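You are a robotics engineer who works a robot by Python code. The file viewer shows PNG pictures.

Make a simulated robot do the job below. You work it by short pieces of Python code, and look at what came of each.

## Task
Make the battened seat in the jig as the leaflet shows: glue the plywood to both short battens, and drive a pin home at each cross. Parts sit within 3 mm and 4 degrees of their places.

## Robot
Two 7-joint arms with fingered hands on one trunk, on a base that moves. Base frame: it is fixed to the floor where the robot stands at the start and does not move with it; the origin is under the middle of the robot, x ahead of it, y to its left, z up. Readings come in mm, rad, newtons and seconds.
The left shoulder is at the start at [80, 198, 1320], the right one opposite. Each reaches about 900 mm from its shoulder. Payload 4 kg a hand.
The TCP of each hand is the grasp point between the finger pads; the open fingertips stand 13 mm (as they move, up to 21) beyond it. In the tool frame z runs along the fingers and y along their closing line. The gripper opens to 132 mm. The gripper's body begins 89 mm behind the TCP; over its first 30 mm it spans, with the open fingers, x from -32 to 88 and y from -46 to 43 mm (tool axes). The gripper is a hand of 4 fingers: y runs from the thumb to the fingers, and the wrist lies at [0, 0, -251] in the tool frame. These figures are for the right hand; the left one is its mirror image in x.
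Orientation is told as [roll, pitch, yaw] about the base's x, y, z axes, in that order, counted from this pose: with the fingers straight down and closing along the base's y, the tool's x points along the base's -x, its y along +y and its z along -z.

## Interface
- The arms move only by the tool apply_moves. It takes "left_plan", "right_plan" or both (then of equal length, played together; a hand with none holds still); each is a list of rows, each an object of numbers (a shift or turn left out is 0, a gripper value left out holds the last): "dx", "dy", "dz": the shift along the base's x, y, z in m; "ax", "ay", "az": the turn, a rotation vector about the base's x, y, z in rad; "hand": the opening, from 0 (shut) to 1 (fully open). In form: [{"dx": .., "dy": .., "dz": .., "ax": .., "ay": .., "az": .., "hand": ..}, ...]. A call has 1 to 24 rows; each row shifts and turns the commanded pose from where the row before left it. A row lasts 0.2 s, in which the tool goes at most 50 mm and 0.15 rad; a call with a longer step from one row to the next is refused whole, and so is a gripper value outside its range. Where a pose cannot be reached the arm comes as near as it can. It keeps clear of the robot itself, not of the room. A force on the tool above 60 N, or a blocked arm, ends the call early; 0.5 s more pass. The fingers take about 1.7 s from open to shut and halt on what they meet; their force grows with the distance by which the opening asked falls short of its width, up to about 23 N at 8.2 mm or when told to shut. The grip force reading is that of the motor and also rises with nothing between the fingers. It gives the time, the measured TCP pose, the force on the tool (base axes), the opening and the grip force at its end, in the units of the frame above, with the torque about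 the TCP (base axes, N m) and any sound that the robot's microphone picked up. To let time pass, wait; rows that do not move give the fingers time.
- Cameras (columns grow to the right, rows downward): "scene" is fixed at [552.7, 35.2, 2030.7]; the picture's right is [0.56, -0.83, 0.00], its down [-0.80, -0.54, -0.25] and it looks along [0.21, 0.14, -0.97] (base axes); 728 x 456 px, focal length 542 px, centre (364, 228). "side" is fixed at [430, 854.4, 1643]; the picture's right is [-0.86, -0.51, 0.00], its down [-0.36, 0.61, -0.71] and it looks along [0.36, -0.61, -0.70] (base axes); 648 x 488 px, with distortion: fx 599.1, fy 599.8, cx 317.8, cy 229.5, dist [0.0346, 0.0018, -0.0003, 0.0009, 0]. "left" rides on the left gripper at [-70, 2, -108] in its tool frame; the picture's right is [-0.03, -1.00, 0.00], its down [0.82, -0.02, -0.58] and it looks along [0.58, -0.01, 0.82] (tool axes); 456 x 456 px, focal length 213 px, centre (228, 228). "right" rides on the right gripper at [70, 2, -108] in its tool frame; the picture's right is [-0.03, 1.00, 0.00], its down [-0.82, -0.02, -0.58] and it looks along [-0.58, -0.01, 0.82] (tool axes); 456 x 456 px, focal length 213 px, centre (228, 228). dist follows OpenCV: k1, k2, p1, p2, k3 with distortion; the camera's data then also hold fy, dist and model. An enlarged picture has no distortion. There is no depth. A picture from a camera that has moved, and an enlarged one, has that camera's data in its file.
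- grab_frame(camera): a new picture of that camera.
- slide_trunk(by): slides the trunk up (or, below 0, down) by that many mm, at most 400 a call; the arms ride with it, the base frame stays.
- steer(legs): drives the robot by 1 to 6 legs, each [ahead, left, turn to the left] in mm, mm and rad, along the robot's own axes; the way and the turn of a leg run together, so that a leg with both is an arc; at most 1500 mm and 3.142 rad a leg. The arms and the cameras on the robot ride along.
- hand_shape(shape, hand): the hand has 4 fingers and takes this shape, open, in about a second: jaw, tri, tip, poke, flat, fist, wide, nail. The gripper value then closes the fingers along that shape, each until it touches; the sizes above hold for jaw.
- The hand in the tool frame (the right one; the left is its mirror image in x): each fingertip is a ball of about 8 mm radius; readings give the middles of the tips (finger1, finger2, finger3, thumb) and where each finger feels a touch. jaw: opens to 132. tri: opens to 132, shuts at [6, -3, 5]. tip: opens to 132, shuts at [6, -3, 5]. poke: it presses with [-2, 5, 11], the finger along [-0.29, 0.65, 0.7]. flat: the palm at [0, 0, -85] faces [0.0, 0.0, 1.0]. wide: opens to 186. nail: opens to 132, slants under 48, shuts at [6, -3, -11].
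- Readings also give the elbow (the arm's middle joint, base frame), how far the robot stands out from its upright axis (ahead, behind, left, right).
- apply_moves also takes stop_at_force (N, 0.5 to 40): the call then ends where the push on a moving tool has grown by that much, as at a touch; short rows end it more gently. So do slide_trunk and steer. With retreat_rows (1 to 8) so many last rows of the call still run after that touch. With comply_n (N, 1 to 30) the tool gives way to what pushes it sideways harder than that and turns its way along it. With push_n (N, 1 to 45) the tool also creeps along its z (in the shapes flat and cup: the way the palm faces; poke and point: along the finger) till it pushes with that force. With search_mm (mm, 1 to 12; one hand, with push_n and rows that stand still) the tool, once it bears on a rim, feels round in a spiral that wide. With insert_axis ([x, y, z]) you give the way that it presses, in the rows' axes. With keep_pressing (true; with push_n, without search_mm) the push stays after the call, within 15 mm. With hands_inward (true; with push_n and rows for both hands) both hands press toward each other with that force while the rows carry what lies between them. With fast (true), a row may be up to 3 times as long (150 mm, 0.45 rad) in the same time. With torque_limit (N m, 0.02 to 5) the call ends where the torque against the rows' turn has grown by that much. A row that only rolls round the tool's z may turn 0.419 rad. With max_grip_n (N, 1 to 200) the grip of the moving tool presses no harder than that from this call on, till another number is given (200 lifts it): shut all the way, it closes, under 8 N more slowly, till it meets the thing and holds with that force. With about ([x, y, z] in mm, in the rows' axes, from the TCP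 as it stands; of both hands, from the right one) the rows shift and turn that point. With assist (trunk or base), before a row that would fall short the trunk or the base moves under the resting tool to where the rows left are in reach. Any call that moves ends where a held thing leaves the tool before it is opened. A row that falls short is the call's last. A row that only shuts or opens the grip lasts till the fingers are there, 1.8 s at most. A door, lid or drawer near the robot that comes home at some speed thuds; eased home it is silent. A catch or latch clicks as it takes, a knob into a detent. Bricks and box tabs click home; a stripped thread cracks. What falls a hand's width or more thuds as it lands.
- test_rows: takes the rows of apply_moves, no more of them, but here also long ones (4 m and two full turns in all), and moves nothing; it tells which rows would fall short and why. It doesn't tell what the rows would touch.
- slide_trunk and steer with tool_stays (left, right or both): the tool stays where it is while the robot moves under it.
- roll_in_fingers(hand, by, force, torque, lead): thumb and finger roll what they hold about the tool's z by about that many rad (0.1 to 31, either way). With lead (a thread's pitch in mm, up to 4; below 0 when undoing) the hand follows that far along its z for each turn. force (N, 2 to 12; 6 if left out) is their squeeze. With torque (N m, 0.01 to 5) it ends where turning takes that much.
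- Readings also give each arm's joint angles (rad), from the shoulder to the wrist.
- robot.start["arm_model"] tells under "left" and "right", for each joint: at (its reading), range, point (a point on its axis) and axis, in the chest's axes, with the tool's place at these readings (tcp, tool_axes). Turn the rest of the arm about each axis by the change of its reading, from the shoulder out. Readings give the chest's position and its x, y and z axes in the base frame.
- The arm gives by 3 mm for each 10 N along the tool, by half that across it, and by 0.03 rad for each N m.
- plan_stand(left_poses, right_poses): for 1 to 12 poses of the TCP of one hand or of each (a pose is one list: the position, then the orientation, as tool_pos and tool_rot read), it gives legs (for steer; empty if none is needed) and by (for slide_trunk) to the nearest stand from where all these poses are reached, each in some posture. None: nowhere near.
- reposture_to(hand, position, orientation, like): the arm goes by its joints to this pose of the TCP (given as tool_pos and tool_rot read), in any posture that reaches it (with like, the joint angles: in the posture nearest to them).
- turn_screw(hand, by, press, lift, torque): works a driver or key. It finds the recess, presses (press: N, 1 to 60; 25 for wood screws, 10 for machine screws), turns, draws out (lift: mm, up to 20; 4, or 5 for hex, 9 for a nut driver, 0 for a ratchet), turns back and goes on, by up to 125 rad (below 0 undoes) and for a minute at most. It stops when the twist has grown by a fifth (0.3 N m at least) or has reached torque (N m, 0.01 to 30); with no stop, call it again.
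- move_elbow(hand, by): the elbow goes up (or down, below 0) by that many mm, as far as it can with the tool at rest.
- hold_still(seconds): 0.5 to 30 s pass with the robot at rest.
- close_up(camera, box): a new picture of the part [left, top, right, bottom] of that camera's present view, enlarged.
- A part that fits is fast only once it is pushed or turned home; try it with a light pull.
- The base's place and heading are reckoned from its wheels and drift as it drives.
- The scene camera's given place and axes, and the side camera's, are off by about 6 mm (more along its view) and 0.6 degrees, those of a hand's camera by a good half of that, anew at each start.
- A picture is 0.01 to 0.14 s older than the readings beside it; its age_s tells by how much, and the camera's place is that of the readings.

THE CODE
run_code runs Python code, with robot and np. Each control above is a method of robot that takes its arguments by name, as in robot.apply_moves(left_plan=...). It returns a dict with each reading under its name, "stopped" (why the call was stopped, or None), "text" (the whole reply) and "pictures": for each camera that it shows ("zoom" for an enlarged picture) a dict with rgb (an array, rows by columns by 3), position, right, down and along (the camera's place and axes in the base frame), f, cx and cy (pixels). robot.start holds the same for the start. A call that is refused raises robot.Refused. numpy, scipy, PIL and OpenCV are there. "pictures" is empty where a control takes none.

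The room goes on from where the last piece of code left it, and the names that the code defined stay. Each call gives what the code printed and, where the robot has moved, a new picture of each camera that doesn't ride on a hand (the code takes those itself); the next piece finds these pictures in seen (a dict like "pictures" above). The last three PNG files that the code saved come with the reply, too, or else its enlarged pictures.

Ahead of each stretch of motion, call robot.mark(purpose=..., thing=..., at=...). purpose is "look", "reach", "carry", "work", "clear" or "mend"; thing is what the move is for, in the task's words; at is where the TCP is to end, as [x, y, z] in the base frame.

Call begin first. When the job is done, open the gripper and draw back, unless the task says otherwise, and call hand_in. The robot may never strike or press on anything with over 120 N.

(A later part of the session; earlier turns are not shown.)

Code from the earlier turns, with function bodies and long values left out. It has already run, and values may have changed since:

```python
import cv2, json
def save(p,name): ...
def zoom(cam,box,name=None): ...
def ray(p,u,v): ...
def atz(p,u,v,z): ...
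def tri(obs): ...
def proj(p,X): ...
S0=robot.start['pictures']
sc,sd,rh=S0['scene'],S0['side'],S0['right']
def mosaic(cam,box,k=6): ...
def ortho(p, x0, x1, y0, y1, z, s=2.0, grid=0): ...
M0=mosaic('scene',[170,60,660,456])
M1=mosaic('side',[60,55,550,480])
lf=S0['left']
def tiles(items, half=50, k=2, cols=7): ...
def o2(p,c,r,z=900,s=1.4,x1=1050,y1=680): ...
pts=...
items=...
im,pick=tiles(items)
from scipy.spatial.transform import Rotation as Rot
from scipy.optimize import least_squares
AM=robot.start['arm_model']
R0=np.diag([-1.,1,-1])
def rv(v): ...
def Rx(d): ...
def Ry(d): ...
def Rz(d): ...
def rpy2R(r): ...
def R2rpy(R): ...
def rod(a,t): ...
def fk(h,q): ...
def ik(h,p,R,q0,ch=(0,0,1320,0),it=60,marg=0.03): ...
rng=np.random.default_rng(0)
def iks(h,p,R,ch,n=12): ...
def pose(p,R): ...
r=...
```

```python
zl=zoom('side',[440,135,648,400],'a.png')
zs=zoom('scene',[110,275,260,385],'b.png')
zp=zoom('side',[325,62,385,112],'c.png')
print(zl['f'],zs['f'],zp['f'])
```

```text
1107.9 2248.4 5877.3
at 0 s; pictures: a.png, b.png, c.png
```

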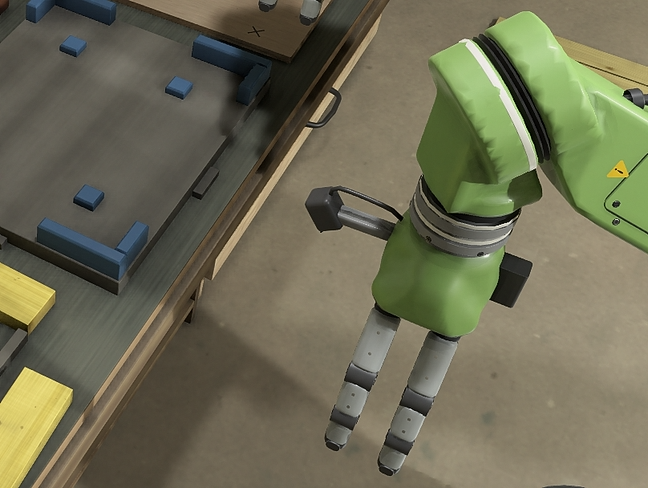

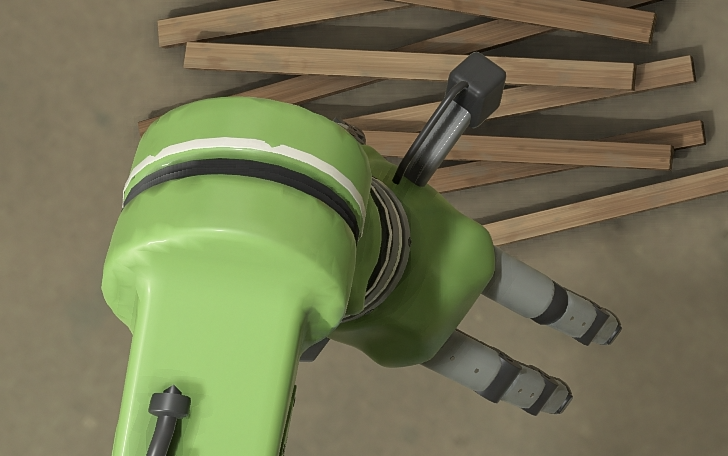

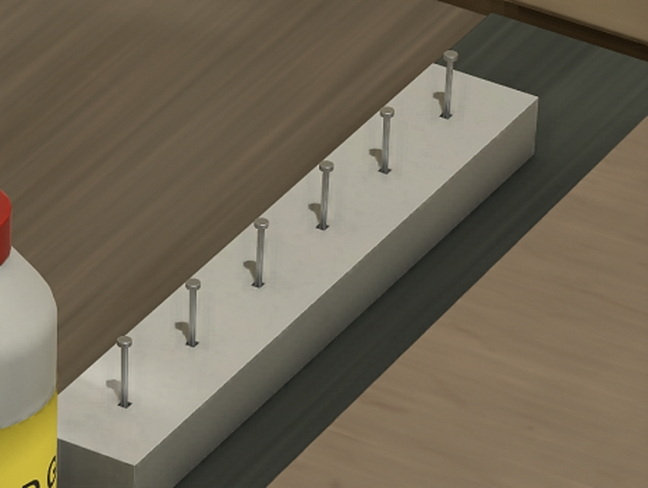

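```python
zps=zoom('scene',[535,235,630,305],'a.png')
zh=zoom('scene',[375,135,455,195],'b.png')
zg=zoom('side',[275,65,365,135],'c.png')
for i,(h,b) in enumerate([((124.5,342),(125,404)),((193,285),(192,343)),((261.5,223),(258,284)),((327,166),(323,227)),((387.5,112),(384,170)),((451,55),(446,116))]):
    print(atz(zp,*b,895).round(1),[atz(zp,*h,z).round(1) for z in (912,916)])
print(proj(zl,S0['left']['position']),proj(zs,S0['left']['position']))
print(tri([(zl,322,207),(zs,477,85)]), tri([(zl,337,441),(zs,608,327)]))
```

```text
[ 983.6 -160.   895. ] [array([ 983.6, -159. ,  912. ]), array([ 980.6, -153.5,  916. ])]
[ 982.7 -190.2  895. ] [array([ 981.7, -187.9,  912. ]), array([ 978.7, -182.1,  916. ])]
[ 981.6 -220.2  895. ] [array([ 980.9, -219.4,  912. ]), array([ 977.9, -213.5,  916. ])]
[ 980.2 -250.2  895. ] [array([ 979.6, -249.4,  912. ]), array([ 976.6, -243.4,  916. ])]
[ 979.7 -280.4  895. ] [array([ 978.6, -278.4,  912. ]), array([ 975.6, -272.2,  916. ])]
[ 978.2 -310.4  895. ] [array([ 977.7, -309.8,  912. ]), array([ 974.7, -303.5,  916. ])]
[330.73734537 230.75026274] [474.94263783 115.45782028]
(array([ 509.60733495,  316.88024229, 1113.03263449]), [0.9020930038551679, 0.9020930038551348]) (array([442.27107809, 272.81260456, 816.6116887 ]), [7.254708669679167, 7.254708669679261])
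at 0 s; pictures: a.png, b.png, c.png
```

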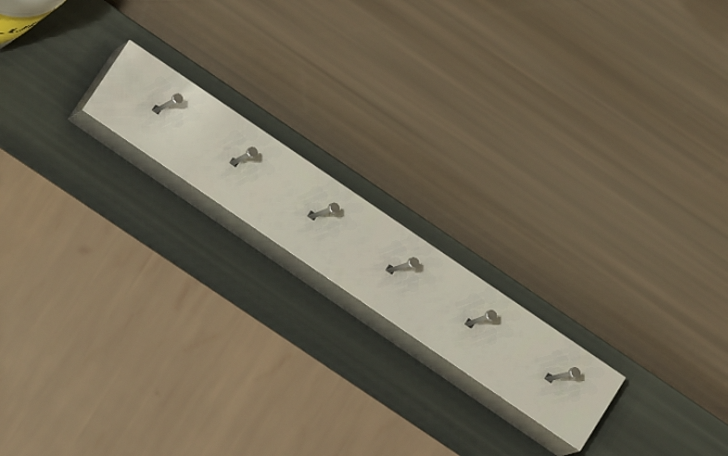

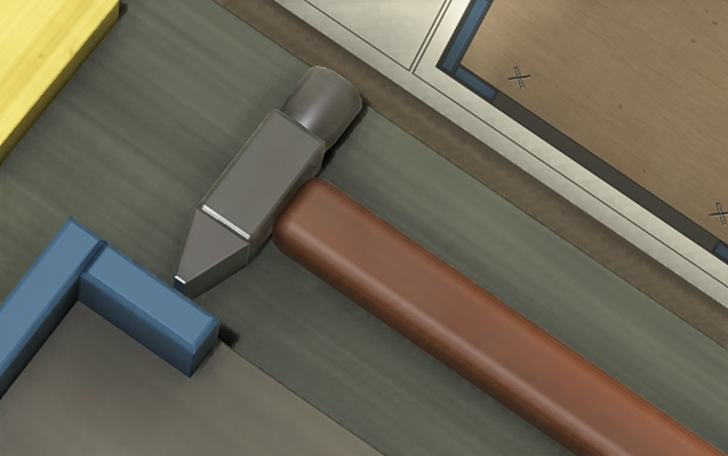

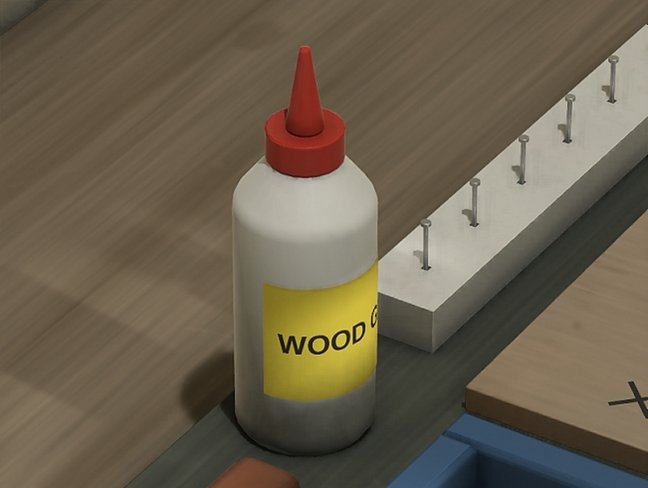

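```python
MR=mosaic('right',[0,130,456,365],k=4)
LM={'X1':[893,-135,891],'X2':[888,-327,891],'X3':[695.5,-131,891],'X4':[690,-321,891],
'K1':[859.5,192,902.5],'K2':[733,198,902.5],'K3':[851,6.5,902.5],'K4':[725,12,902.5]}
items=[(n+c,p,np.array(X)) for c,p in (('sc',M0),('sd',M1),('R',MR)) for n,X in LM.items()]
im,pick=tiles(items,half=45,k=2,cols=8); save(im,'a.png')
```

```text
at 0 s; pictures: a.png
```

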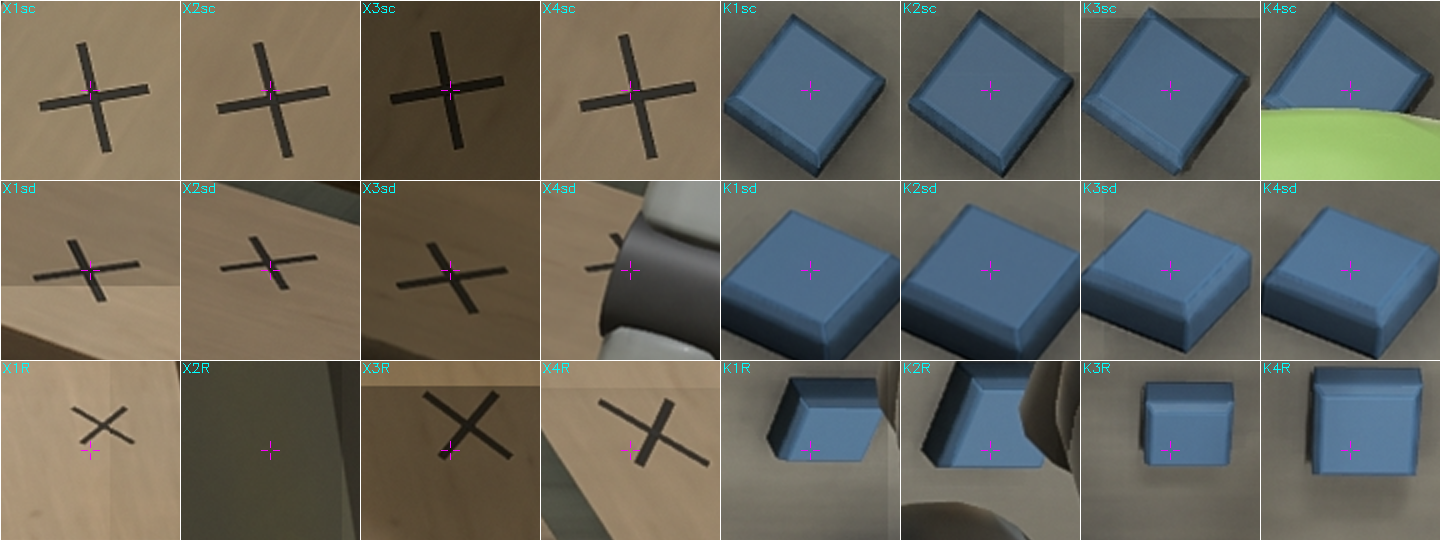

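```python
OBS=[]  # (lm, cam, epoch, picmeta, u, v, sigma_px)
def meta(p): return {k:(np.array(p[k],float) if k in('position','right','down','along') else p[k]) for k in p if k!='rgb'}
def addobs(lm,cam,ep,pk,sig=None):
    p,u,v=pk
    if 'dist' in p and p['dist'] is not None:
        o,d=ray(p,u,v); p={k:p[k] for k in p if k not in('dist','fy')}; u,v=proj(p,o+d*100)
    OBS.append((lm,cam,ep,meta(p),u,v,sig or max(0.7,p['f']*0.0004)))
pk={0:(94.5,97.5),1:(273,100),2:(447,90),3:(638,96.5),4:(805.5,90),5:(991,90),6:(1165.5,87),7:(1348,83.5),
8:(86.5,270.5),9:(269,263),10:(452.5,278),12:(808,267),13:(993,263.5),14:(1166,256),15:(1351,256.5),
16:(103,425),18:(468,425),19:(654.5,433),20:(834,433),22:(1189,437),23:(1366,434)}
names=list(LM)
for i,xy in pk.items(): addobs(names[i%8],['scene','side','right'][i//8],0,pick(i,*xy))
fix={'A3':((0,0),(-1.5,11.5)),'A4':((0,0),(-1.5,10))}
for n,(a,b) in pts.items():
    da,db=fix.get(n,((0,0),(0,0)))
    addobs(n,'scene',0,(M0,*(o2(M0,*a)+da)),2); addobs(n,'side',0,(M1,*(o2(M1,*b)+db)),2)
    LM[n]=tri([(M0,*o2(M0,*a)),(M1,*o2(M1,*b))])[0]
for i,(h,b,h2,b2) in enumerate(zip([(124.5,341),(193,284),(261.5,222),(327,165),(387.5,111),(451,54)],[(125,404),(192,343),(258,284),(323,227),(384,170),(446,116)],[(178,99),(252.5,152),(334,208),(415,262.5),(492,315),(575,372.5)],[(157,109),(234,162),(312,215),(390,269),(469,323),(549,378)])):
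    addobs('N%d'%i,'side',0,(zp,*h));addobs('N%d'%i,'scene',0,(zps,*h2));addobs('H%d'%i,'side',0,(zp,*b));addobs('H%d'%i,'scene',0,(zps,*b2))
    LM['N%d'%i]=tri([(zp,*h),(zps,*h2)])[0];LM['H%d'%i]=tri([(zp,*b),(zps,*b2)])[0]
SAMEZ=[['X1','X2','X3','X4','P1','P2','P4'],['K1','K2','K3','K4'],['A1','A2','A3','A4','B1','B2','B3','B4'],['S1','S2','S3'],['H%d'%i for i in range(6)]]
FIXED=[] # (lm, axis vector, value, sigma)
CAMS=['scene','side','left','right']; CD={c:np.zeros(6) for c in CAMS}; EP={0:np.zeros(3)}; EPREF=[0]
def axes(p):
    A=np.array([p['right'],p['down'],p['along']],float).T; u,_,vt=np.linalg.svd(A); return u@vt
def corr(p,cam,ep=None,CD_=None,EP_=None):
    d=(CD_ or CD)[cam];A=axes(p);q=dict(p);o=np.array(p['position'])+A@d[:3];A=A@rv(d[3:6])
    if cam in('left','right') and ep is not None:
        e=(EP_ or EP)[ep];Z=rv([0,0,e[2]]);c=np.array([800,100,0]);o=Z@(o-c)+c+[e[0],e[1],0];A=Z@A
    q['position']=o;q['right'],q['down'],q['along']=A.T;return q
def BA(verbose=True):
    ls=sorted({o[0] for o in OBS});eps=[e for e in EP if e not in EPREF]
    x0=np.r_[np.concatenate([CD[c] for c in CAMS]),np.concatenate([EP[e] for e in eps]) if eps else [],np.concatenate([np.array(LM[l],float) for l in ls])]
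    grp={}
    for k,o in enumerate(OBS): grp.setdefault((o[1],o[2],tuple(o[3]['position']),tuple(o[3]['right']),tuple(o[3]['along'])),[]).append(k)
    XY=np.array([[(o[4]-o[3]['cx'])/o[3]['f'],(o[5]-o[3]['cy'])/o[3]['f']] for o in OBS]);W=np.array([o[3]['f']/o[6] for o in OBS]);LI=np.array([ls.index(o[0]) for o in OBS])
    def un(x):
        cd={c:x[6*i:6*i+6] for i,c in enumerate(CAMS)};ep={e:np.zeros(3) for e in EPREF};ep.update({e:x[24+3*i:27+3*i] for i,e in enumerate(eps)})
        return cd,ep,x[24+3*len(eps):].reshape(-1,3)
    def f(x):
        cd,ep,L=un(x);r=np.zeros((len(OBS),2))
        for key,ks in grp.items():
            o=OBS[ks[0]];q=corr(o[3],o[1],o[2],cd,ep);Y=(L[LI[ks]]-q['position'])@np.array([q['right'],q['down'],q['along']]).T
            r[ks]=(Y[:,:2]/Y[:,2:]-XY[ks])*W[ks,None]
        rr=[r.ravel()]
        for c in CAMS:
            s=1 if c in('scene','side') else .55
            rr.append(cd[c]/(s*np.array([4,4,8,.007,.007,.007])))
        for e in eps: rr.append(ep[e]/[10,10,.02])
        for g in SAMEZ:
            z=np.array([L[ls.index(l),2] for l in g if l in ls]);rr.append((z-z.mean())/.25)
        rr.append([(L[ls.index(l)]@np.array(a)-v)/s for l,a,v,s in FIXED])
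        return np.concatenate(rr)
    s=least_squares(f,x0,x_scale='jac',loss='soft_l1',f_scale=2)
    cd,ep,L=un(s.x);CD.update(cd);EP.update(ep)
    for l,X in zip(ls,L): LM[l]=X
    r=s.fun[:2*len(OBS)].reshape(-1,2)
    if verbose:
        print('rms',r.std().round(2),'worst',[(OBS[k][0],OBS[k][1],r[k].round(1).tolist()) for k in np.argsort(-np.abs(r).max(1))[:4]])
        for c in CAMS: print(c,CD[c][:3].round(1),np.degrees(CD[c][3:]).round(2))
        print({e:v.round(4) for e,v in EP.items()})
np.set_printoptions(suppress=True,linewidth=170)
BA()
for l in LM: print(l,np.round(LM[l],1))
```

```text
rms 0.25 worst [('A3', 'scene', [-0.2, 0.9]), ('K1', 'scene', [-0.0, -0.8]), ('B3', 'scene', [0.7, -0.1]), ('X3', 'side', [-0.7, -0.2])]
scene [-2.2 -1.3 -2.2] [-0.14 -0.05 -0.3 ]
side [1.5 0.5 1.9] [-0.28 -0.07 -0.04]
left [0. 0. 0.] [-0. -0.  0.]
right [-0.5  0.4  1.3] [ 0.04 -0.19  0.09]
{0: array([0., 0., 0.])}
X1 [ 894.2 -135.9  881.3]
X2 [ 889.7 -330.   881.3]
X3 [ 694.8 -131.4  881.3]
X4 [ 690.6 -325.5  881.3]
K1 [857.4 195.4 899. ]
K2 [730.9 199.9 899. ]
K3 [850.2   9.2 899. ]
K4 [723.9  13.8 898.9]
A1 [1015.5  557.3  888.1]
A2 [1013.5  513.1  888.1]
A3 [717.3 574.9 888.1]
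A4 [715.2 530.6 888.1]
B1 [1006.3  338.4  888.1]
B2 [1004.2  293.7  888.1]
B3 [708.  353.8 888.1]
B4 [705.5 309.4 888.1]
P1 [ 943.9 -114.7  881.3]
P2 [ 938.8 -353.3  881.3]
P4 [ 640.8 -346.4  881.3]
S1 [879.5 518.6 884.1]
S2 [874.2 351.8 884. ]
S3 [714.8 357.8 884. ]
N0 [ 983.3 -158.   904. ]
H0 [ 982.2 -156.6  888.6]
N1 [ 981.5 -186.7  904. ]
H1 [ 981.  -186.4  888.6]
N2 [ 980.1 -217.4  904.4]
H2 [ 979.9 -216.2  888.6]
N3 [ 979.2 -247.7  904.1]
H3 [ 978.5 -245.9  888.6]
N4 [ 978.  -276.3  904.3]
H4 [ 977.6 -275.7  888.6]
N5 [ 976.6 -306.9  904.7]
H5 [ 976.2 -305.6  888.6]
at 0 s; pictures: none, as the robot has not moved
```

```python
C0=corr(M0,'scene');C1=corr(M1,'side')
P3=LM['P1']+LM['P4']-LM['P2']
items=[('A3',C1,LM['A3']+[0,0,-8]),('A4',C1,LM['A4']+[0,0,-8]),('B4',C1,LM['B4']+[0,0,-8]),('P1',C1,LM['P1']+[0,0,-4]),('P3',C1,P3+[0,0,-4]),('S3',C1,LM['S3']+[0,10,-4]),
('J1',C1,np.array([936,266,895])),('J2',C1,np.array([664,276,895])),('J3',C1,np.array([848,268,905])),('J4',C1,np.array([750,272,905])),('blk',C1,np.array([962,-133,880])),('J5',C1,np.array([835,-50,905]))]
im,pick=tiles(items,half=80,k=2,cols=4); save(im,'a.png')
save(ortho(C0,640,960,-90,300,891,3.6,0),'b.png')
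```

```text
at 0 s; pictures: a.png, b.png
```

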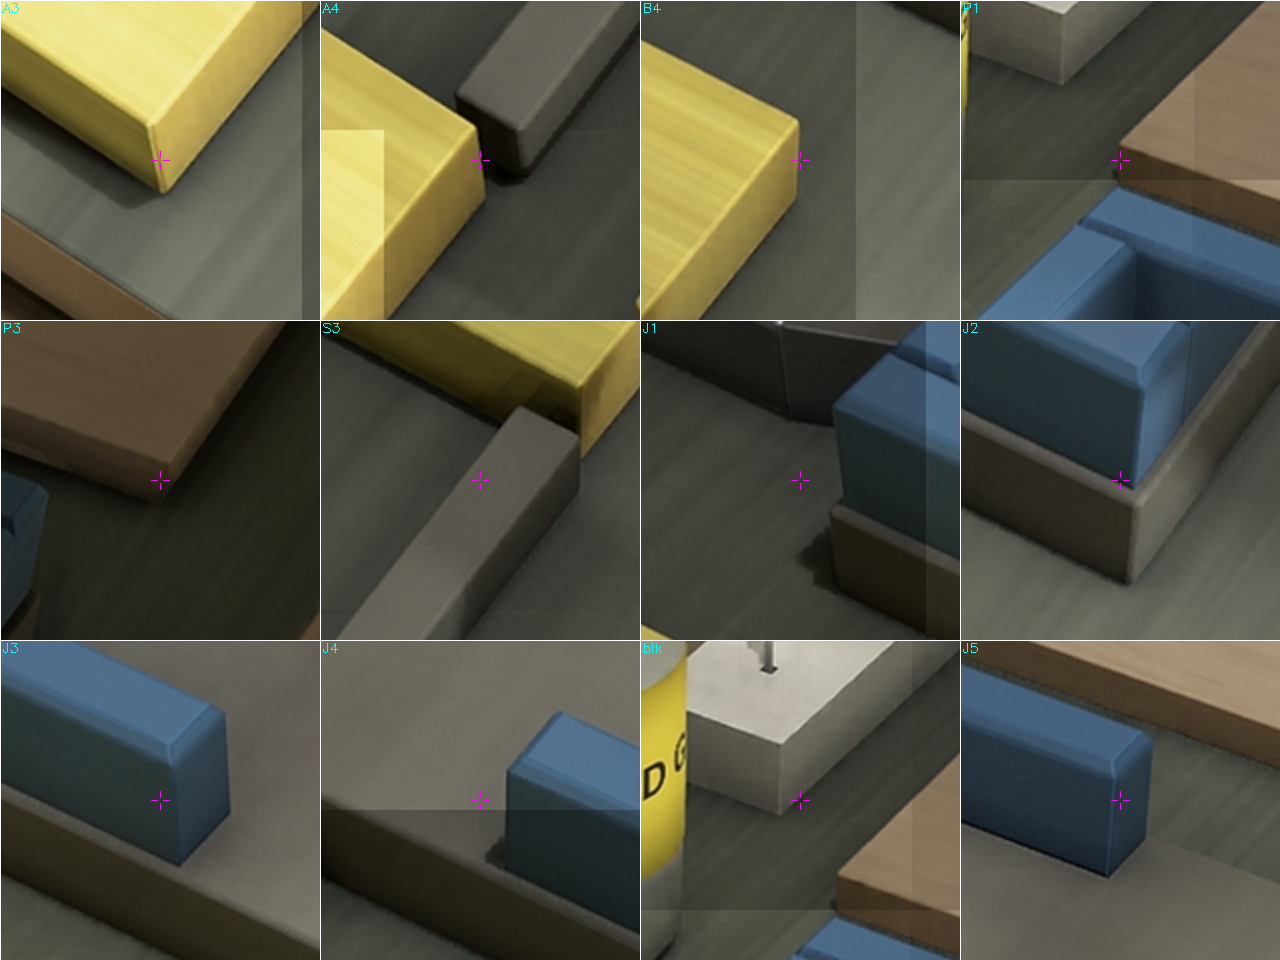

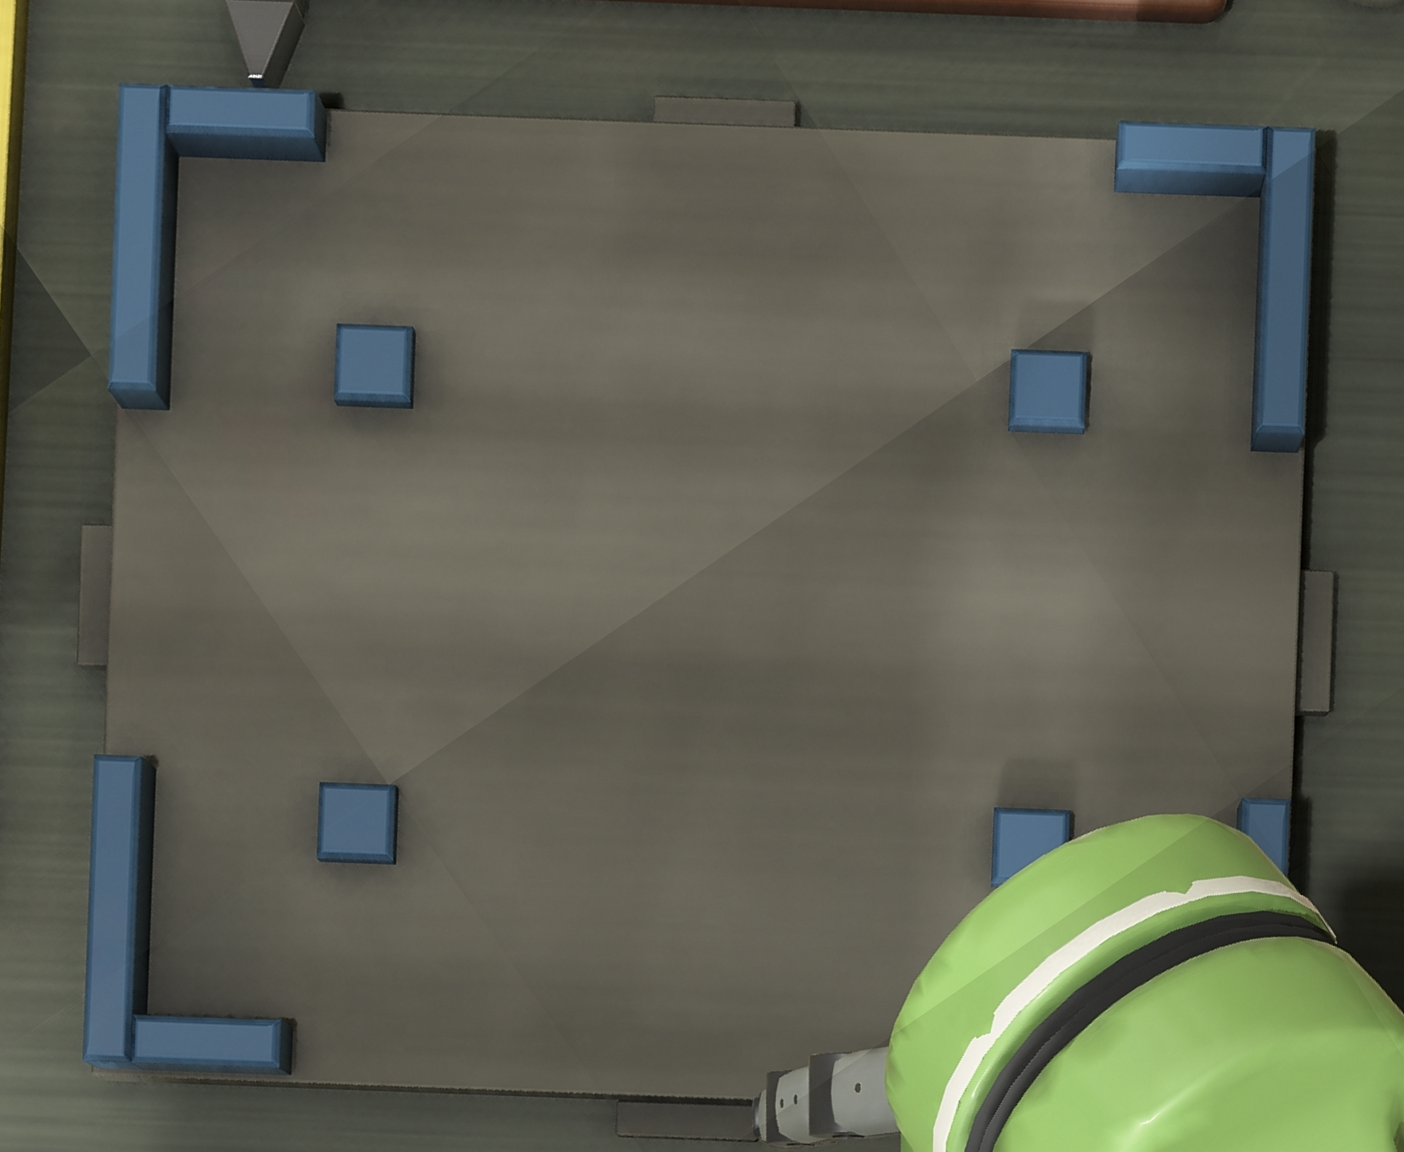

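```python
def zalong(X,pk):
    o,d=ray(*pk); s=least_squares(lambda z:np.cross(np.array([X[0],X[1],z[0]])-o,d),[X[2]]); return s.x[0]
def vert(i,a,b,z):
    X=atz(*pick(i,*a),z); return X.round(1),round(zalong(X,pick(i,*b)),1)
print('A3',vert(0,(152,124),(163,194),888.1))
print('A4',vert(1,(475,126),(486,198),888.1))
print('B4',vert(2,(799,120),(797,198),888.1))
print('P1',vert(3,(1121,145),(1118,180),881.3))
print('P3',vert(4,(166,468),(158,505),881.3))
print('S3',vert(5,(580,436),(578,490),884))
print('blk',vert(10,(781,743),(779,814),888.6))
print('base',vert(7,(1130,584),(1134,503),872.5))
print('J3',vert(8,(180,866),(172,745),890.5))
print('J5',vert(11,(1109,877),(1116,763),890.5))
K=np.array([LM['K%d'%i] for i in (1,2,3,4)]);JC=K.mean(0)
JA=np.degrees(np.arctan2(-(K[0,0]-K[2,0]+K[1,0]-K[3,0]),(K[0,1]-K[2,1]+K[1,1]-K[3,1])));print(JC,JA)
def toJ(X): return Rz(JA).T@(np.array(X)-[JC[0],JC[1],0])
def J(x,y,z): return Rz(JA)@np.array([x,y,0.])+[JC[0],JC[1],z]
def op(c,r,z=890.5): return toJ(atz(C0,*proj(C0,[960-r/3.6,300-c/3.6,891]),z)).round(1)
print([toJ(k).round(1) for k in K])
for n,c,r in [('farL wall inner',326,161),('farL corner',179,156),('L wall end',169,409),('farR',1115,191),('farR corner',1260,196),('R wall end',1251,450),('nearL wall end',155,764),('K1',414,408),('K1',335,406),('K3',1008,431)]: print(n,op(c,r))
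print(np.linalg.norm(LM['P1']-LM['P2']),np.linalg.norm(LM['P4']-LM['P2']),np.linalg.norm(LM['A1']-LM['A3']),np.linalg.norm(LM['B1']-LM['B3']))
save(ortho(C0,630,850,360,570,888.1,5,0),'a.png')
```

```text
A3 (array([717.5, 574.7, 888.1]), np.float64(871.6))
A4 (array([715.1, 530.7, 888.1]), np.float64(871.4))
B4 (array([706. , 309.2, 888.1]), np.float64(871.4))
P1 (array([ 943.3, -113.9,  881.3]), np.float64(873.6))
P3 (array([ 645.3, -106.4,  881.3]), np.float64(873.4))
S3 (array([705.7, 357.8, 884. ]), np.float64(872.3))
blk (array([ 968. , -136. ,  888.6]), np.float64(873.0))
base (array([661.7, 274.5, 872.5]), np.float64(889.7))
J3 (array([846.5, 266.2, 890.5]), np.float64(915.4))
J5 (array([834.6, -47.4, 890.5]), np.float64(914.4))
[790.59313196 104.58505379 898.96791631] -2.190732194147156
[array([ 63.3,  93.3, 899. ]), array([-63.3,  93. , 899. ]), array([ 63.2, -93.1, 899. ]), array([-63.2, -93.3, 898.9])]
farL wall inner [120.7 109.6 890.5]
farL corner [120.6 150.5 890.5]
L wall end [ 50.2 150.6 890.5]
farR [ 120.8 -109.8  890.5]
farR corner [ 120.9 -150.1  890.5]
R wall end [  50.3 -150.3  890.5]
nearL wall end [-48.5 150.7 890.5]
K1 [ 53.1  82.6 890.5]
K1 [ 52.8 104.5 890.5]
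K3 [ 53.  -82.6 890.5]
238.64779306041746 298.0738789938143 298.6621313883471 298.6951439875527
at 0 s; pictures: a.png
```

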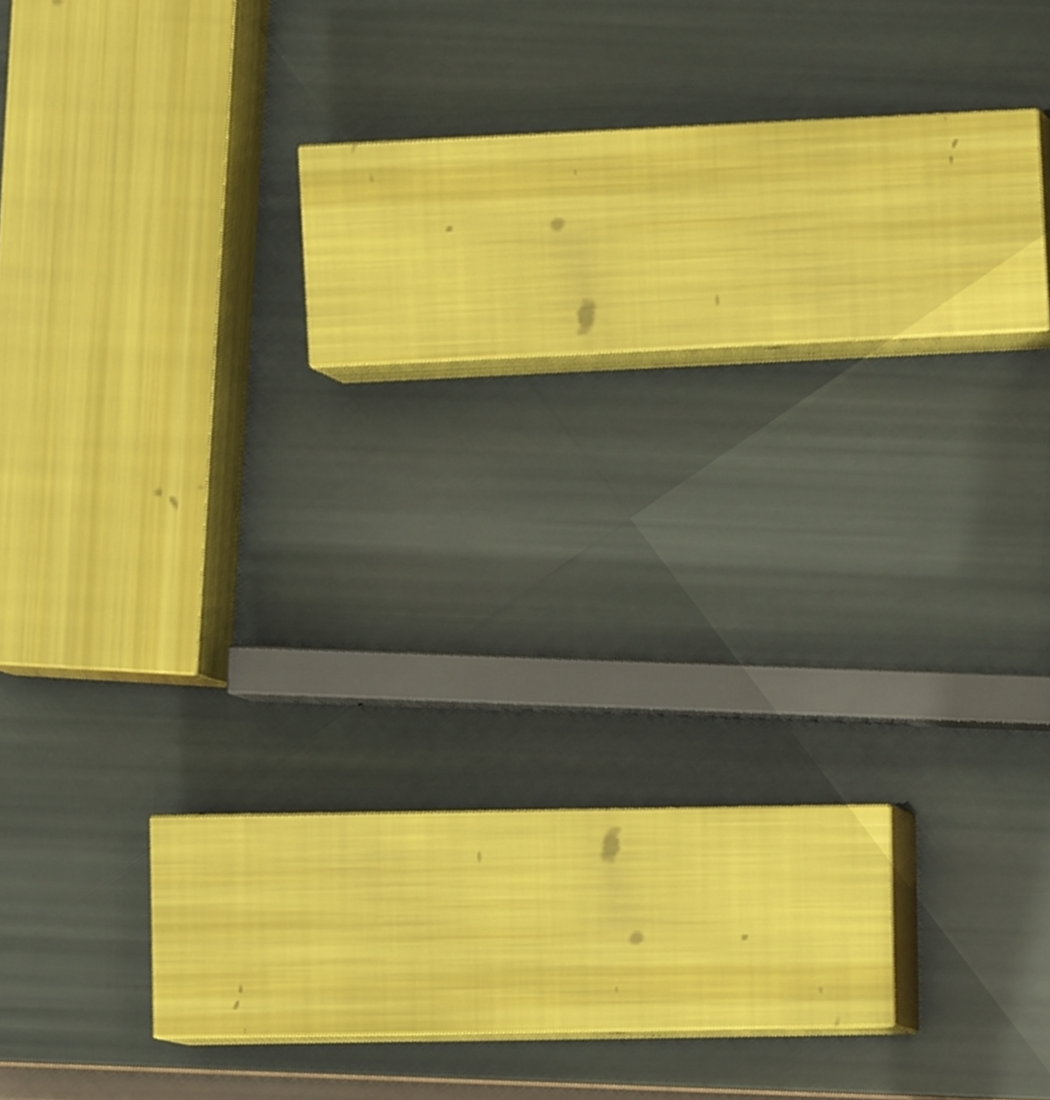

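```python
def o5(c,r): return np.array([850-r/5,570-c/5,888.1])
for n,cs in (('C',[(299,146),(1038,109),(310,367),(1049,330)]),('D',[(150,817),(891,803),(154,1038),(895,1026)])):
    for i,c in enumerate(cs):
        LM[n+str(i+1)]=o5(*c); addobs(n+str(i+1),'scene',0,(M0,*proj(C0,o5(*c))),1.5); SAMEZ[2].append(n+str(i+1))
def part(n):
    Q=np.array([LM[n+str(i)] for i in (1,2,3,4)]);c=Q.mean(0)
    a=Q[0]+Q[1]-Q[2]-Q[3];b=Q[0]+Q[2]-Q[1]-Q[3]
    ang=np.degrees(np.arctan2(a[1],a[0])) if n in 'AB' else np.degrees(np.arctan2(-b[0],b[1]))
    return c,ang,np.linalg.norm(a)/2,np.linalg.norm(b)/2
for n in 'ABCD': print(n,part(n))
cs,cd=corr(sc,'scene'),corr(sd,'side')
print('leaflet',[tri([(cs,*a),(cd,*b)])[0].round() for a,b in [((472,180),(258,162)),((542,75),(186,25)),((326,83),(108,295))]])
zgs=corr(zoom('scene',[500,205,560,250],'a.png'),'scene');zg=corr(zoom('side',[275,65,365,135]),'side')
save(ortho(C0,925,1035,-60,250,892,4.5,10),'b.png')
save(ortho(C1,925,1035,-60,250,892,4.5,10),'c.png')
```

```text
A (array([865.35443613, 543.98691941, 888.09920743]), np.float64(-3.3619013135700997), np.float64(298.7252893796097), np.float64(44.28902678948688))
B (array([856.00659012, 323.80592445, 888.10358908]), np.float64(-2.985231754682618), np.float64(298.9125311011454), np.float64(44.576871366769794))
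C (array([802.4, 435.2, 888.1]), np.float64(2.8662721208560247), np.float64(44.254717262682846), np.float64(147.9851343885595))
D (array([665.8, 465.5, 888.1]), np.float64(1.0050860052541677), np.float64(44.407206622349065), np.float64(148.222805262888))
leaflet [array([1038.,   70.,  855.]), array([1183.,   63., 1116.]), array([1050.,  489.,  858.])]
at 0 s; pictures: a.png, b.png, c.png
```

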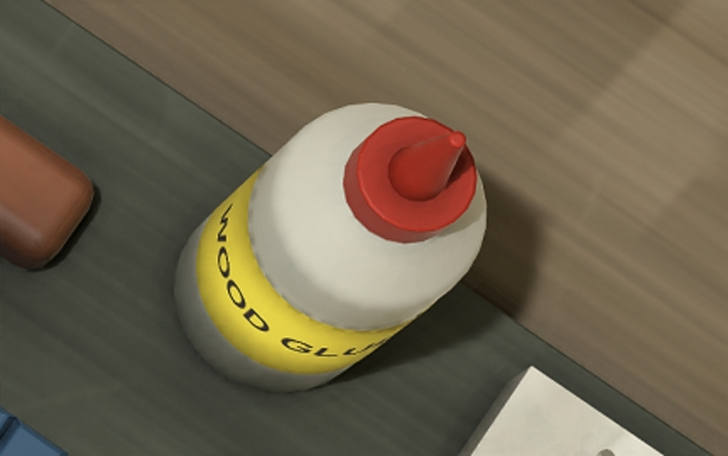

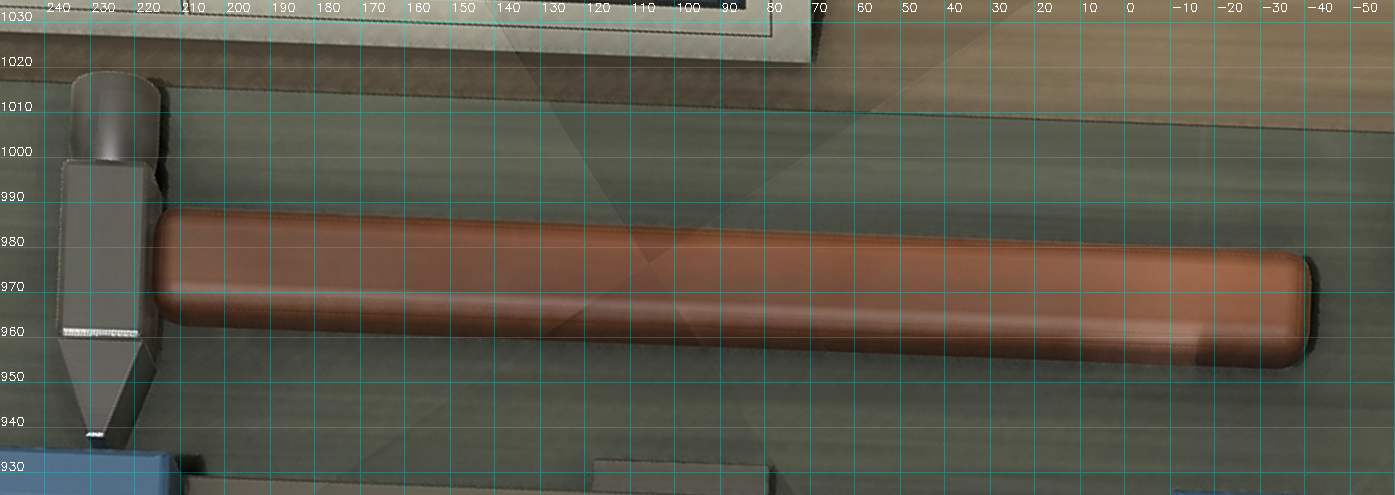

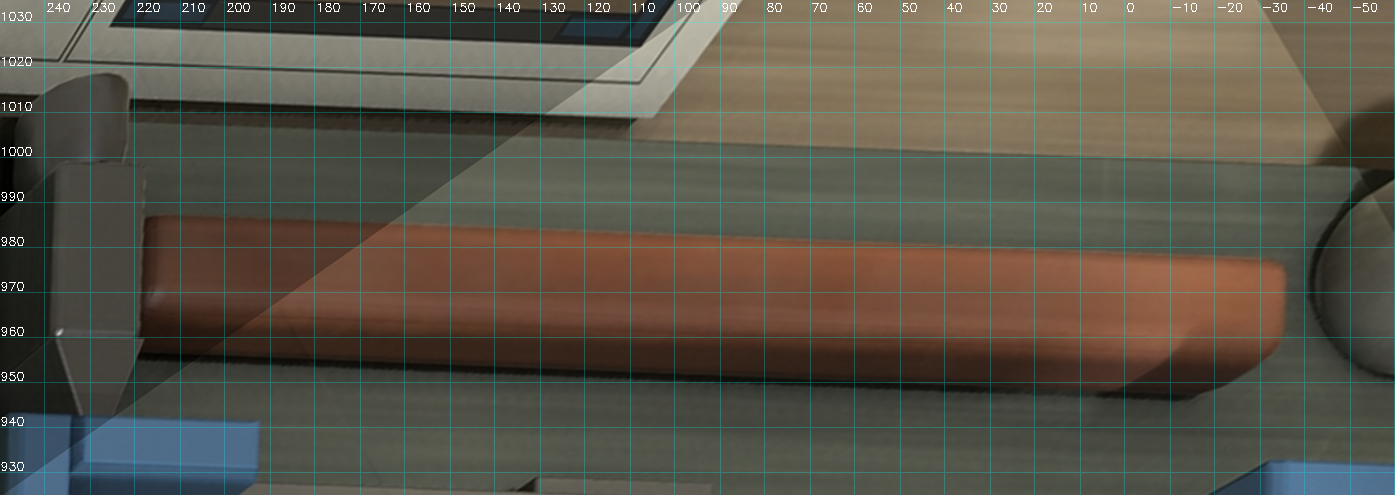

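```python
print(tri([(zgs,456,139),(zg,305,49)]),tri([(zgs,418,174),(zg,305,124)]))
GT=tri([(zgs,456,139),(zg,305,49)])[0]
print('dia',(377-232)/zg['f']*np.linalg.norm(GT-[0,0,70]-zg['position']))
def OR(psi,a=0,s=0): return Rz(psi)@Ry(-a)@Rz(s)@R0
ST=dict(robot.start)
def upd(r):
    for k,v in r.items():
        if k not in('pictures',): ST[k]=v
    return r
def cur(h): return np.array(ST[h+'_tool_pos'],float),rpy2R(ST[h+'_tool_rot'])
def row(p0,Ra,p1,Rb,hand=None):
    d=(np.array(p1,float)-p0)/1000;a=Rot.from_matrix(Rb@Ra.T).as_rotvec()
    r=dict(dx=d[0],dy=d[1],dz=d[2],ax=a[0],ay=a[1],az=a[2]);r={k:float(v) for k,v in r.items()}
    if hand is not None: r['hand']=float(hand)
    return r
def rows_of(h,poses,shift=(0,0,0),start=None):
    p,R=start or cur(h);out=[]
    for w in poses:
        q=np.array(w[0],float)-shift;out.append(row(p,R,q,w[1],w[2] if len(w)>2 else None));p,R=q,w[1]
    return out
def test(h,poses,shift=(0,0,0)):
    r=robot.test_rows(**{h+'_plan':rows_of(h,poses,shift)});return r
L1=[([856,324,960],OR(-3)),([856,324,884],OR(-3)),([856,324,960],OR(-3)),([887,101,960],OR(-92)),([887,101,900],OR(-92)),([865,544,960],OR(-3)),([865,544,884],OR(-3)),([694,108,960],OR(-92)),([694,108,900],OR(-92)),([802,435,884],OR(-87)),([785,-22,900],OR(-2)),([666,465,884],OR(-89)),([795,231,900],OR(-2))]
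for b in [(350,0,0),(400,-30,0),(350,0,100),(400,-30,100)]:
    print(b,test('left',L1,b)['text'])
```

```text
(array([ 984.97514307,  -85.49074246, 1001.98831464]), [0.15974654953189496, 0.1597465495318791]) (array([985.05752245, -85.81032045, 976.89390456]), [0.2884515245321866, 0.2884515245326133])
dia 44.91922521643506
(350, 0, 0) left hand would fall short: row 11 (row 11: the arm would meet the other arm; short by 4.0 mm and 0.017 rad; another posture of the arm reaches the last pose; with assist the robot looks for a place from which the rows are in reach)
left fingertips at the last pose, as now bent (base frame): [[464.0, 303.0, 897.0], [428.0, 304.0, 897.0], [423.0, 156.0, 897.0], [459.0, 155.0, 897.0]]
(400, -30, 0) left hand would fall short: row 8, 9, 10, 12, 13 (row 8: the arm would meet the robot's body; short by 182.0 mm and 0.593 rad; another posture of the arm reaches the last pose; with assist the robot looks for a place from which the rows are in reach)
left fingertips at the last pose, as now bent (base frame): [[414.0, 333.0, 897.0], [378.0, 334.0, 897.0], [373.0, 186.0, 897.0], [409.0, 185.0, 897.0]]
(350, 0, 100) every row is in reach
left fingertips at the last pose, as now bent (base frame): [[464.0, 303.0, 797.0], [428.0, 304.0, 797.0], [423.0, 156.0, 797.0], [459.0, 155.0, 797.0]]
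(400, -30, 100) every row is in reach
left fingertips at the last pose, as now bent (base frame): [[414.0, 333.0, 797.0], [378.0, 334.0, 797.0], [373.0, 186.0, 797.0], [409.0, 185.0, 797.0]]
at 0 s; pictures: scene, side
```

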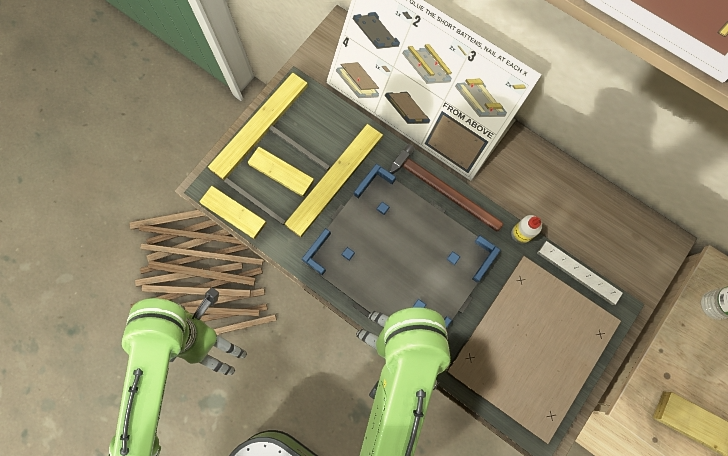

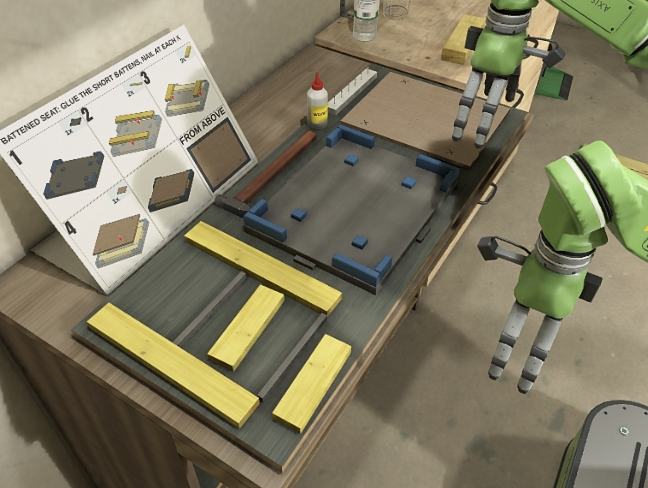

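```python
from scipy.spatial.transform import Slerp
def track(h,poses,q0,ch,pr=True):
    q=np.array(q0,float);p,R,_,_=fk(h,q);p=Rz(ch[3])@p+ch[:3];R=Rz(ch[3])@R;worst=0
    for w in poses:
        a=Rot.from_matrix(w[1]@R.T).as_rotvec();n=int(max(np.linalg.norm(np.array(w[0])-p)/40,np.linalg.norm(a)/.12))+1;e=0
        for k in range(1,n+1):
            q,e1,e2=ik(h,p+(np.array(w[0])-p)*k/n,rv(a*k/n)@R,q,ch,it=25);e=max(e,e1+e2*100)
        p,R=np.array(w[0],float),w[1];worst=max(worst,e)
        if pr: print(np.round(w[0]),q.round(2),'err %.1f/%.1f'%(e,e1+100*e2),'elb',(Rz(ch[3])@fk(h,q)[2][3]+ch[:3]).round())
    return q,worst
for ch in [(370,-10,1410,0)]:
    print('LEFT');q,_=track('left',L1,AM['left']['at'],ch)
    print('RIGHT');
    for s in (0,180):
        for q in iks('right',[985,-86,920],OR(20,70,s),ch,8): print(s,q.round(2))
    for s in (0,180):
        for q in iks('right',[790,-22,1000],OR(60,80,s),ch,8): print('glue',s,q.round(2))
```

```text
LEFT
[856 324 960] [ 0.32 -0.12  0.94  1.03  0.89 -2.38  2.09] err 0.0/0.0 elb [ 569.  228. 1157.]
[856 324 884] [ 0.32 -0.04  0.7   1.04  0.72 -2.1   1.91] err 0.0/0.0 elb [ 565.  226. 1132.]
[856 324 960] [ 0.32 -0.11  0.92  1.06  0.9  -2.39  2.1 ] err 0.0/0.0 elb [ 570.  228. 1155.]
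[887 101 960] [-0.19  0.04  0.71  1.15  0.95 -2.45  1.11] err 0.0/0.0 elb [ 593.  158. 1145.]
[887 101 900] [-0.19  0.09  0.52  1.15  0.78 -2.21  0.94] err 0.0/0.0 elb [ 586.  160. 1127.]
[865 544 960] [ 0.71  0.52  0.44  0.75  0.74 -2.14  1.55] err 0.0/0.0 elb [ 632.  344. 1200.]
[865 544 884] [ 0.71  0.63  0.21  0.67  0.57 -1.83  1.39] err 0.0/0.0 elb [ 635.  347. 1190.]
[694 108 960] [-0.31 -0.7   0.92  1.75  1.06 -2.59  1.33] err 0.0/0.0 elb [ 413.  198. 1126.]
[694 108 900] [-0.31 -0.58  0.65  1.77  0.86 -2.33  1.14] err 0.0/0.0 elb [ 405.  200. 1105.]
[802 435 884] [ 0.61  0.1   0.38  1.29  0.78 -2.21  0.22] err 0.0/0.0 elb [ 551.  259. 1111.]
[785 -22 900] [-0.55 -0.19  0.78  1.18  0.79 -2.21  2.88] err 0.0/0.0 elb [ 525.  139. 1126.]
[666 465 884] [ 0.9  -0.16  0.41  1.58  0.85 -2.32 -0.04] err 0.0/0.0 elb [ 478.  226. 1091.]
[795 231 900] [ 0.13 -0.33  0.75  1.4   0.83 -2.29  2.24] err 0.0/0.0 elb [ 493.  192. 1113.]
RIGHT
0 [-0.13 -0.52  1.41  0.16 -1.    0.3  -0.82]
0 [-0.13 -0.52  1.2   0.49  1.82 -0.24  2.94]
0 [-0.13 -0.5   1.46  0.06  2.39 -0.32  2.39]
0 [-0.13 -0.5   1.46  0.07  2.39 -0.32  2.39]
0 [-0.13 -0.15  0.21  1.39  0.82 -0.36 -2.26]
0 [-0.13 -0.4   0.79  0.94  1.13 -0.27 -2.63]
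180 [-0.13 -0.41  0.82  0.91  1.16 -0.27  0.48]
180 [-0.13 -0.13  0.16  1.42  0.81 -0.36  0.9 ]
180 [-0.13  0.03 -0.16  1.6  -2.56  0.38 -2.39]
180 [-0.13 -0.26  0.45  1.22  0.89 -0.33  0.79]
180 [-0.13  0.1  -0.31  1.68 -2.56  0.38 -2.4 ]
glue 0 [ 0.13 -0.18 -0.34  2.09 -2.15  1.39 -0.33]
glue 0 [ 0.13 -0.53  0.34  1.72  1.79 -1.39 -2.72]
glue 0 [ 0.13 -0.28 -0.16  2.   -2.16  1.4  -0.33]
glue 0 [ 0.13 -0.45  0.19  1.81 -2.15  1.39 -0.35]
glue 0 [ 0.13 -0.84  0.95  1.28 -2.07  1.36 -0.51]
glue 0 [ 0.13 -0.74  0.74  1.44 -2.1   1.37 -0.45]
glue 0 [ 0.13 -0.25 -0.22  2.03  1.78 -1.4  -2.68]
glue 180 [ 0.13 -0.7   0.67  1.49 -2.1   1.37  2.71]
glue 180 [ 0.13 -0.46  0.19  1.81  1.79 -1.39  0.44]
glue 180 [ 0.13 -0.34 -0.04  1.94 -2.15  1.39  2.81]
glue 180 [ 0.13 -0.53  0.34  1.72 -2.14  1.39  2.77]
glue 180 [ 0.13 -0.94  1.14  1.11  1.87 -1.35  0.19]
at 0 s; pictures: none, as the robot has not moved
```

```python
z1=zoom('left',[20,150,140,270],'a.png')
z2=zoom('side',[480,335,560,400],'b.png')
z3=zoom('scene',[195,330,255,385],'c.png')
p,R=cur('left')
for t in ST['left_fingertips']: print(t,proj(z1,p+R@t).round(),proj(corr(z2,'side'),p+R@t).round(),proj(corr(z3,'scene'),p+R@t).round())
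print(z1['f'],z2['f'],z3['f'])
```

```text
[-18.0, 73.8, 5.4] [306. 138.] [136. 269.] [  16. -167.]
[18.2, 74.5, 5.1] [367. 328.] [347. 369.] [-87. -39.]
[18.3, -73.2, 5.0] [1196.  345.] [ 589. -243.] [418. 335.]
[-18.2, -73.6, 4.8] [1274.  160.] [ 395. -323.] [518. 200.]
807.7 4508.6 4496.8
at 0 s; pictures: a.png, b.png, c.png
```

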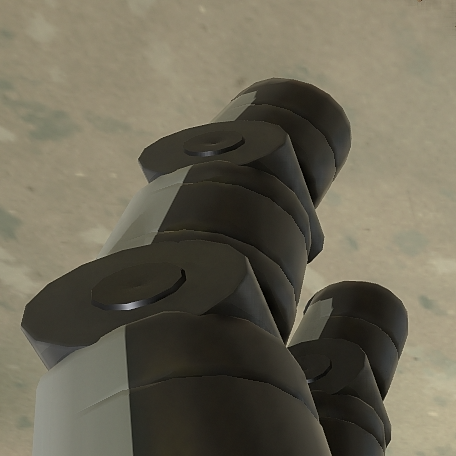

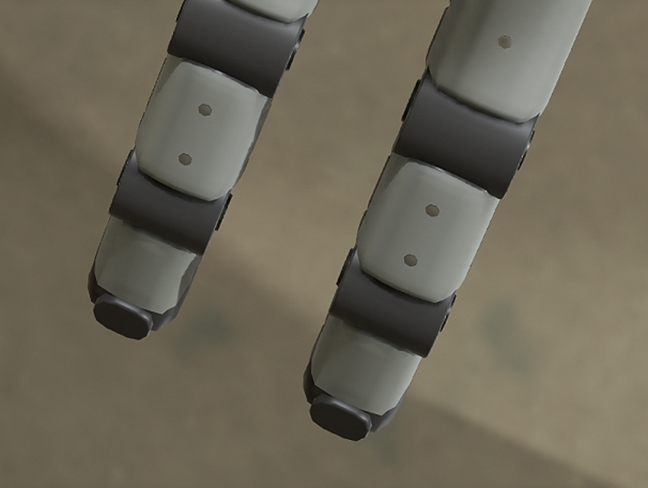

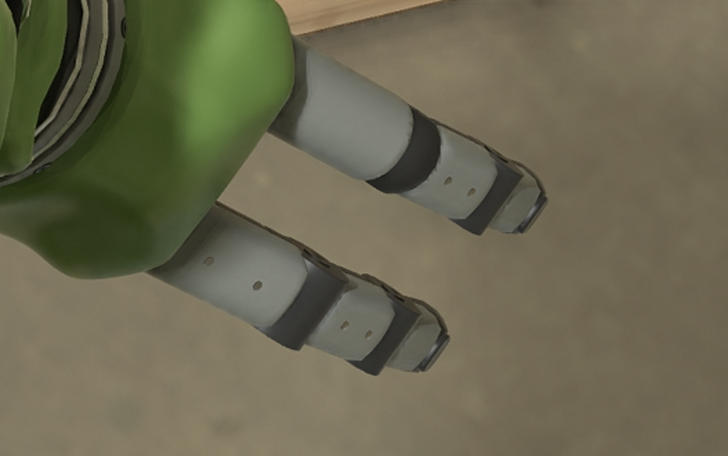

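```python
ch=(370,20,1410,0)
RP=([850,-210,1050],OR(20,70,180))
for q in iks('right',*RP,ch,14): print(q.round(2),(fk('right',q)[2][3]+ch[:3]).round())
q0,_,_=ik('right',*RP,[-0.2,-0.6,0.8,1.3,1.2,-0.6,0.5],ch)
G=[RP,([925,-108,950],OR(20,70,180)),([985,-86,922],OR(20,70,180)),([975,-80,1020],OR(20,70,180)),([850,20,1030],OR(45,80,180)),([820,10,1020],OR(55,85,90)),([800,0,1000],OR(55,85,10)),([860,0,1000],OR(55,85,10)),([750,0,1000],OR(55,85,10)),([760,255,1000],OR(55,85,10)),([870,250,1000],OR(55,85,10))]
track('right',G,q0,ch);
```

```text
[ 0.56 -0.41  0.07  2.2  -2.52  1.28 -2.95] [ 371. -131. 1086.]
[ 0.56 -0.56  0.33  2.05  1.35 -1.26  0.87] [ 369. -130. 1096.]
[ 0.56 -0.66  0.5   1.94  1.36 -1.24  0.83] [ 369. -129. 1105.]
[ 0.56 -0.56  0.33  2.05 -2.49  1.26 -2.97] [ 370. -130. 1096.]
[ 0.56 -0.56  0.33  2.05 -2.49  1.26 -2.97] [ 370. -130. 1096.]
[ 0.56 -1.1   1.23  1.44  1.44 -1.12  0.56] [ 369. -130. 1172.]
[ 0.56 -0.69  0.56  1.9   1.36 -1.23  0.82] [ 368. -129. 1110.]
[ 0.56 -0.64  0.47  1.96  1.36 -1.25  0.84] [ 369. -129. 1103.]
[ 850 -210 1050] [ 0.56 -0.96  1.    1.61  1.4  -1.16  0.67] err 0.0/0.0 elb [ 367. -129. 1147.]
[ 925 -108  950] [ 0.04 -0.65  0.81  1.27  1.16 -0.5   0.56] err 0.0/0.0 elb [ 407. -177. 1116.]
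[985 -86 922] [-0.04 -0.37  0.68  1.05  1.18 -0.39  0.5 ] err 0.0/0.0 elb [ 472. -178. 1105.]
[ 975  -80 1020] [-0.06 -0.68  1.15  1.09  0.82 -0.51  0.96] err 0.0/0.0 elb [ 449. -178. 1146.]
[ 850   20 1030] [-0.1  -0.78  0.83  1.47  1.56 -0.8   0.34] err 0.0/0.0 elb [ 374. -186. 1125.]
[ 820   10 1020] [ 0.07 -0.86  1.05  1.17  1.93 -1.21  1.7 ] err 0.0/0.0 elb [ 387. -174. 1142.]
[ 800    0 1000] [ 0.13 -0.99  1.25  0.94  2.02 -1.28  2.96] err 0.0/0.0 elb [ 387. -171. 1165.]
[ 860    0 1000] [ 0.1  -0.76  1.26  0.73  2.01 -1.25  2.97] err 0.0/0.0 elb [ 442. -178. 1158.]
[ 750    0 1000] [ 0.17 -1.11  1.15  1.15  2.03 -1.33  2.96] err 0.0/0.0 elb [ 341. -160. 1169.]
[ 760  255 1000] [-0.93 -0.43  0.55  1.32  2.54 -0.05  2.02] err 0.0/0.0 elb [ 439. -190. 1095.]
[ 870  250 1000] [-0.68 -0.35  1.03  0.59  2.28 -0.4   2.41] err 0.0/0.0 elb [ 507. -131. 1145.]
at 0 s; pictures: none, as the robot has not moved
```

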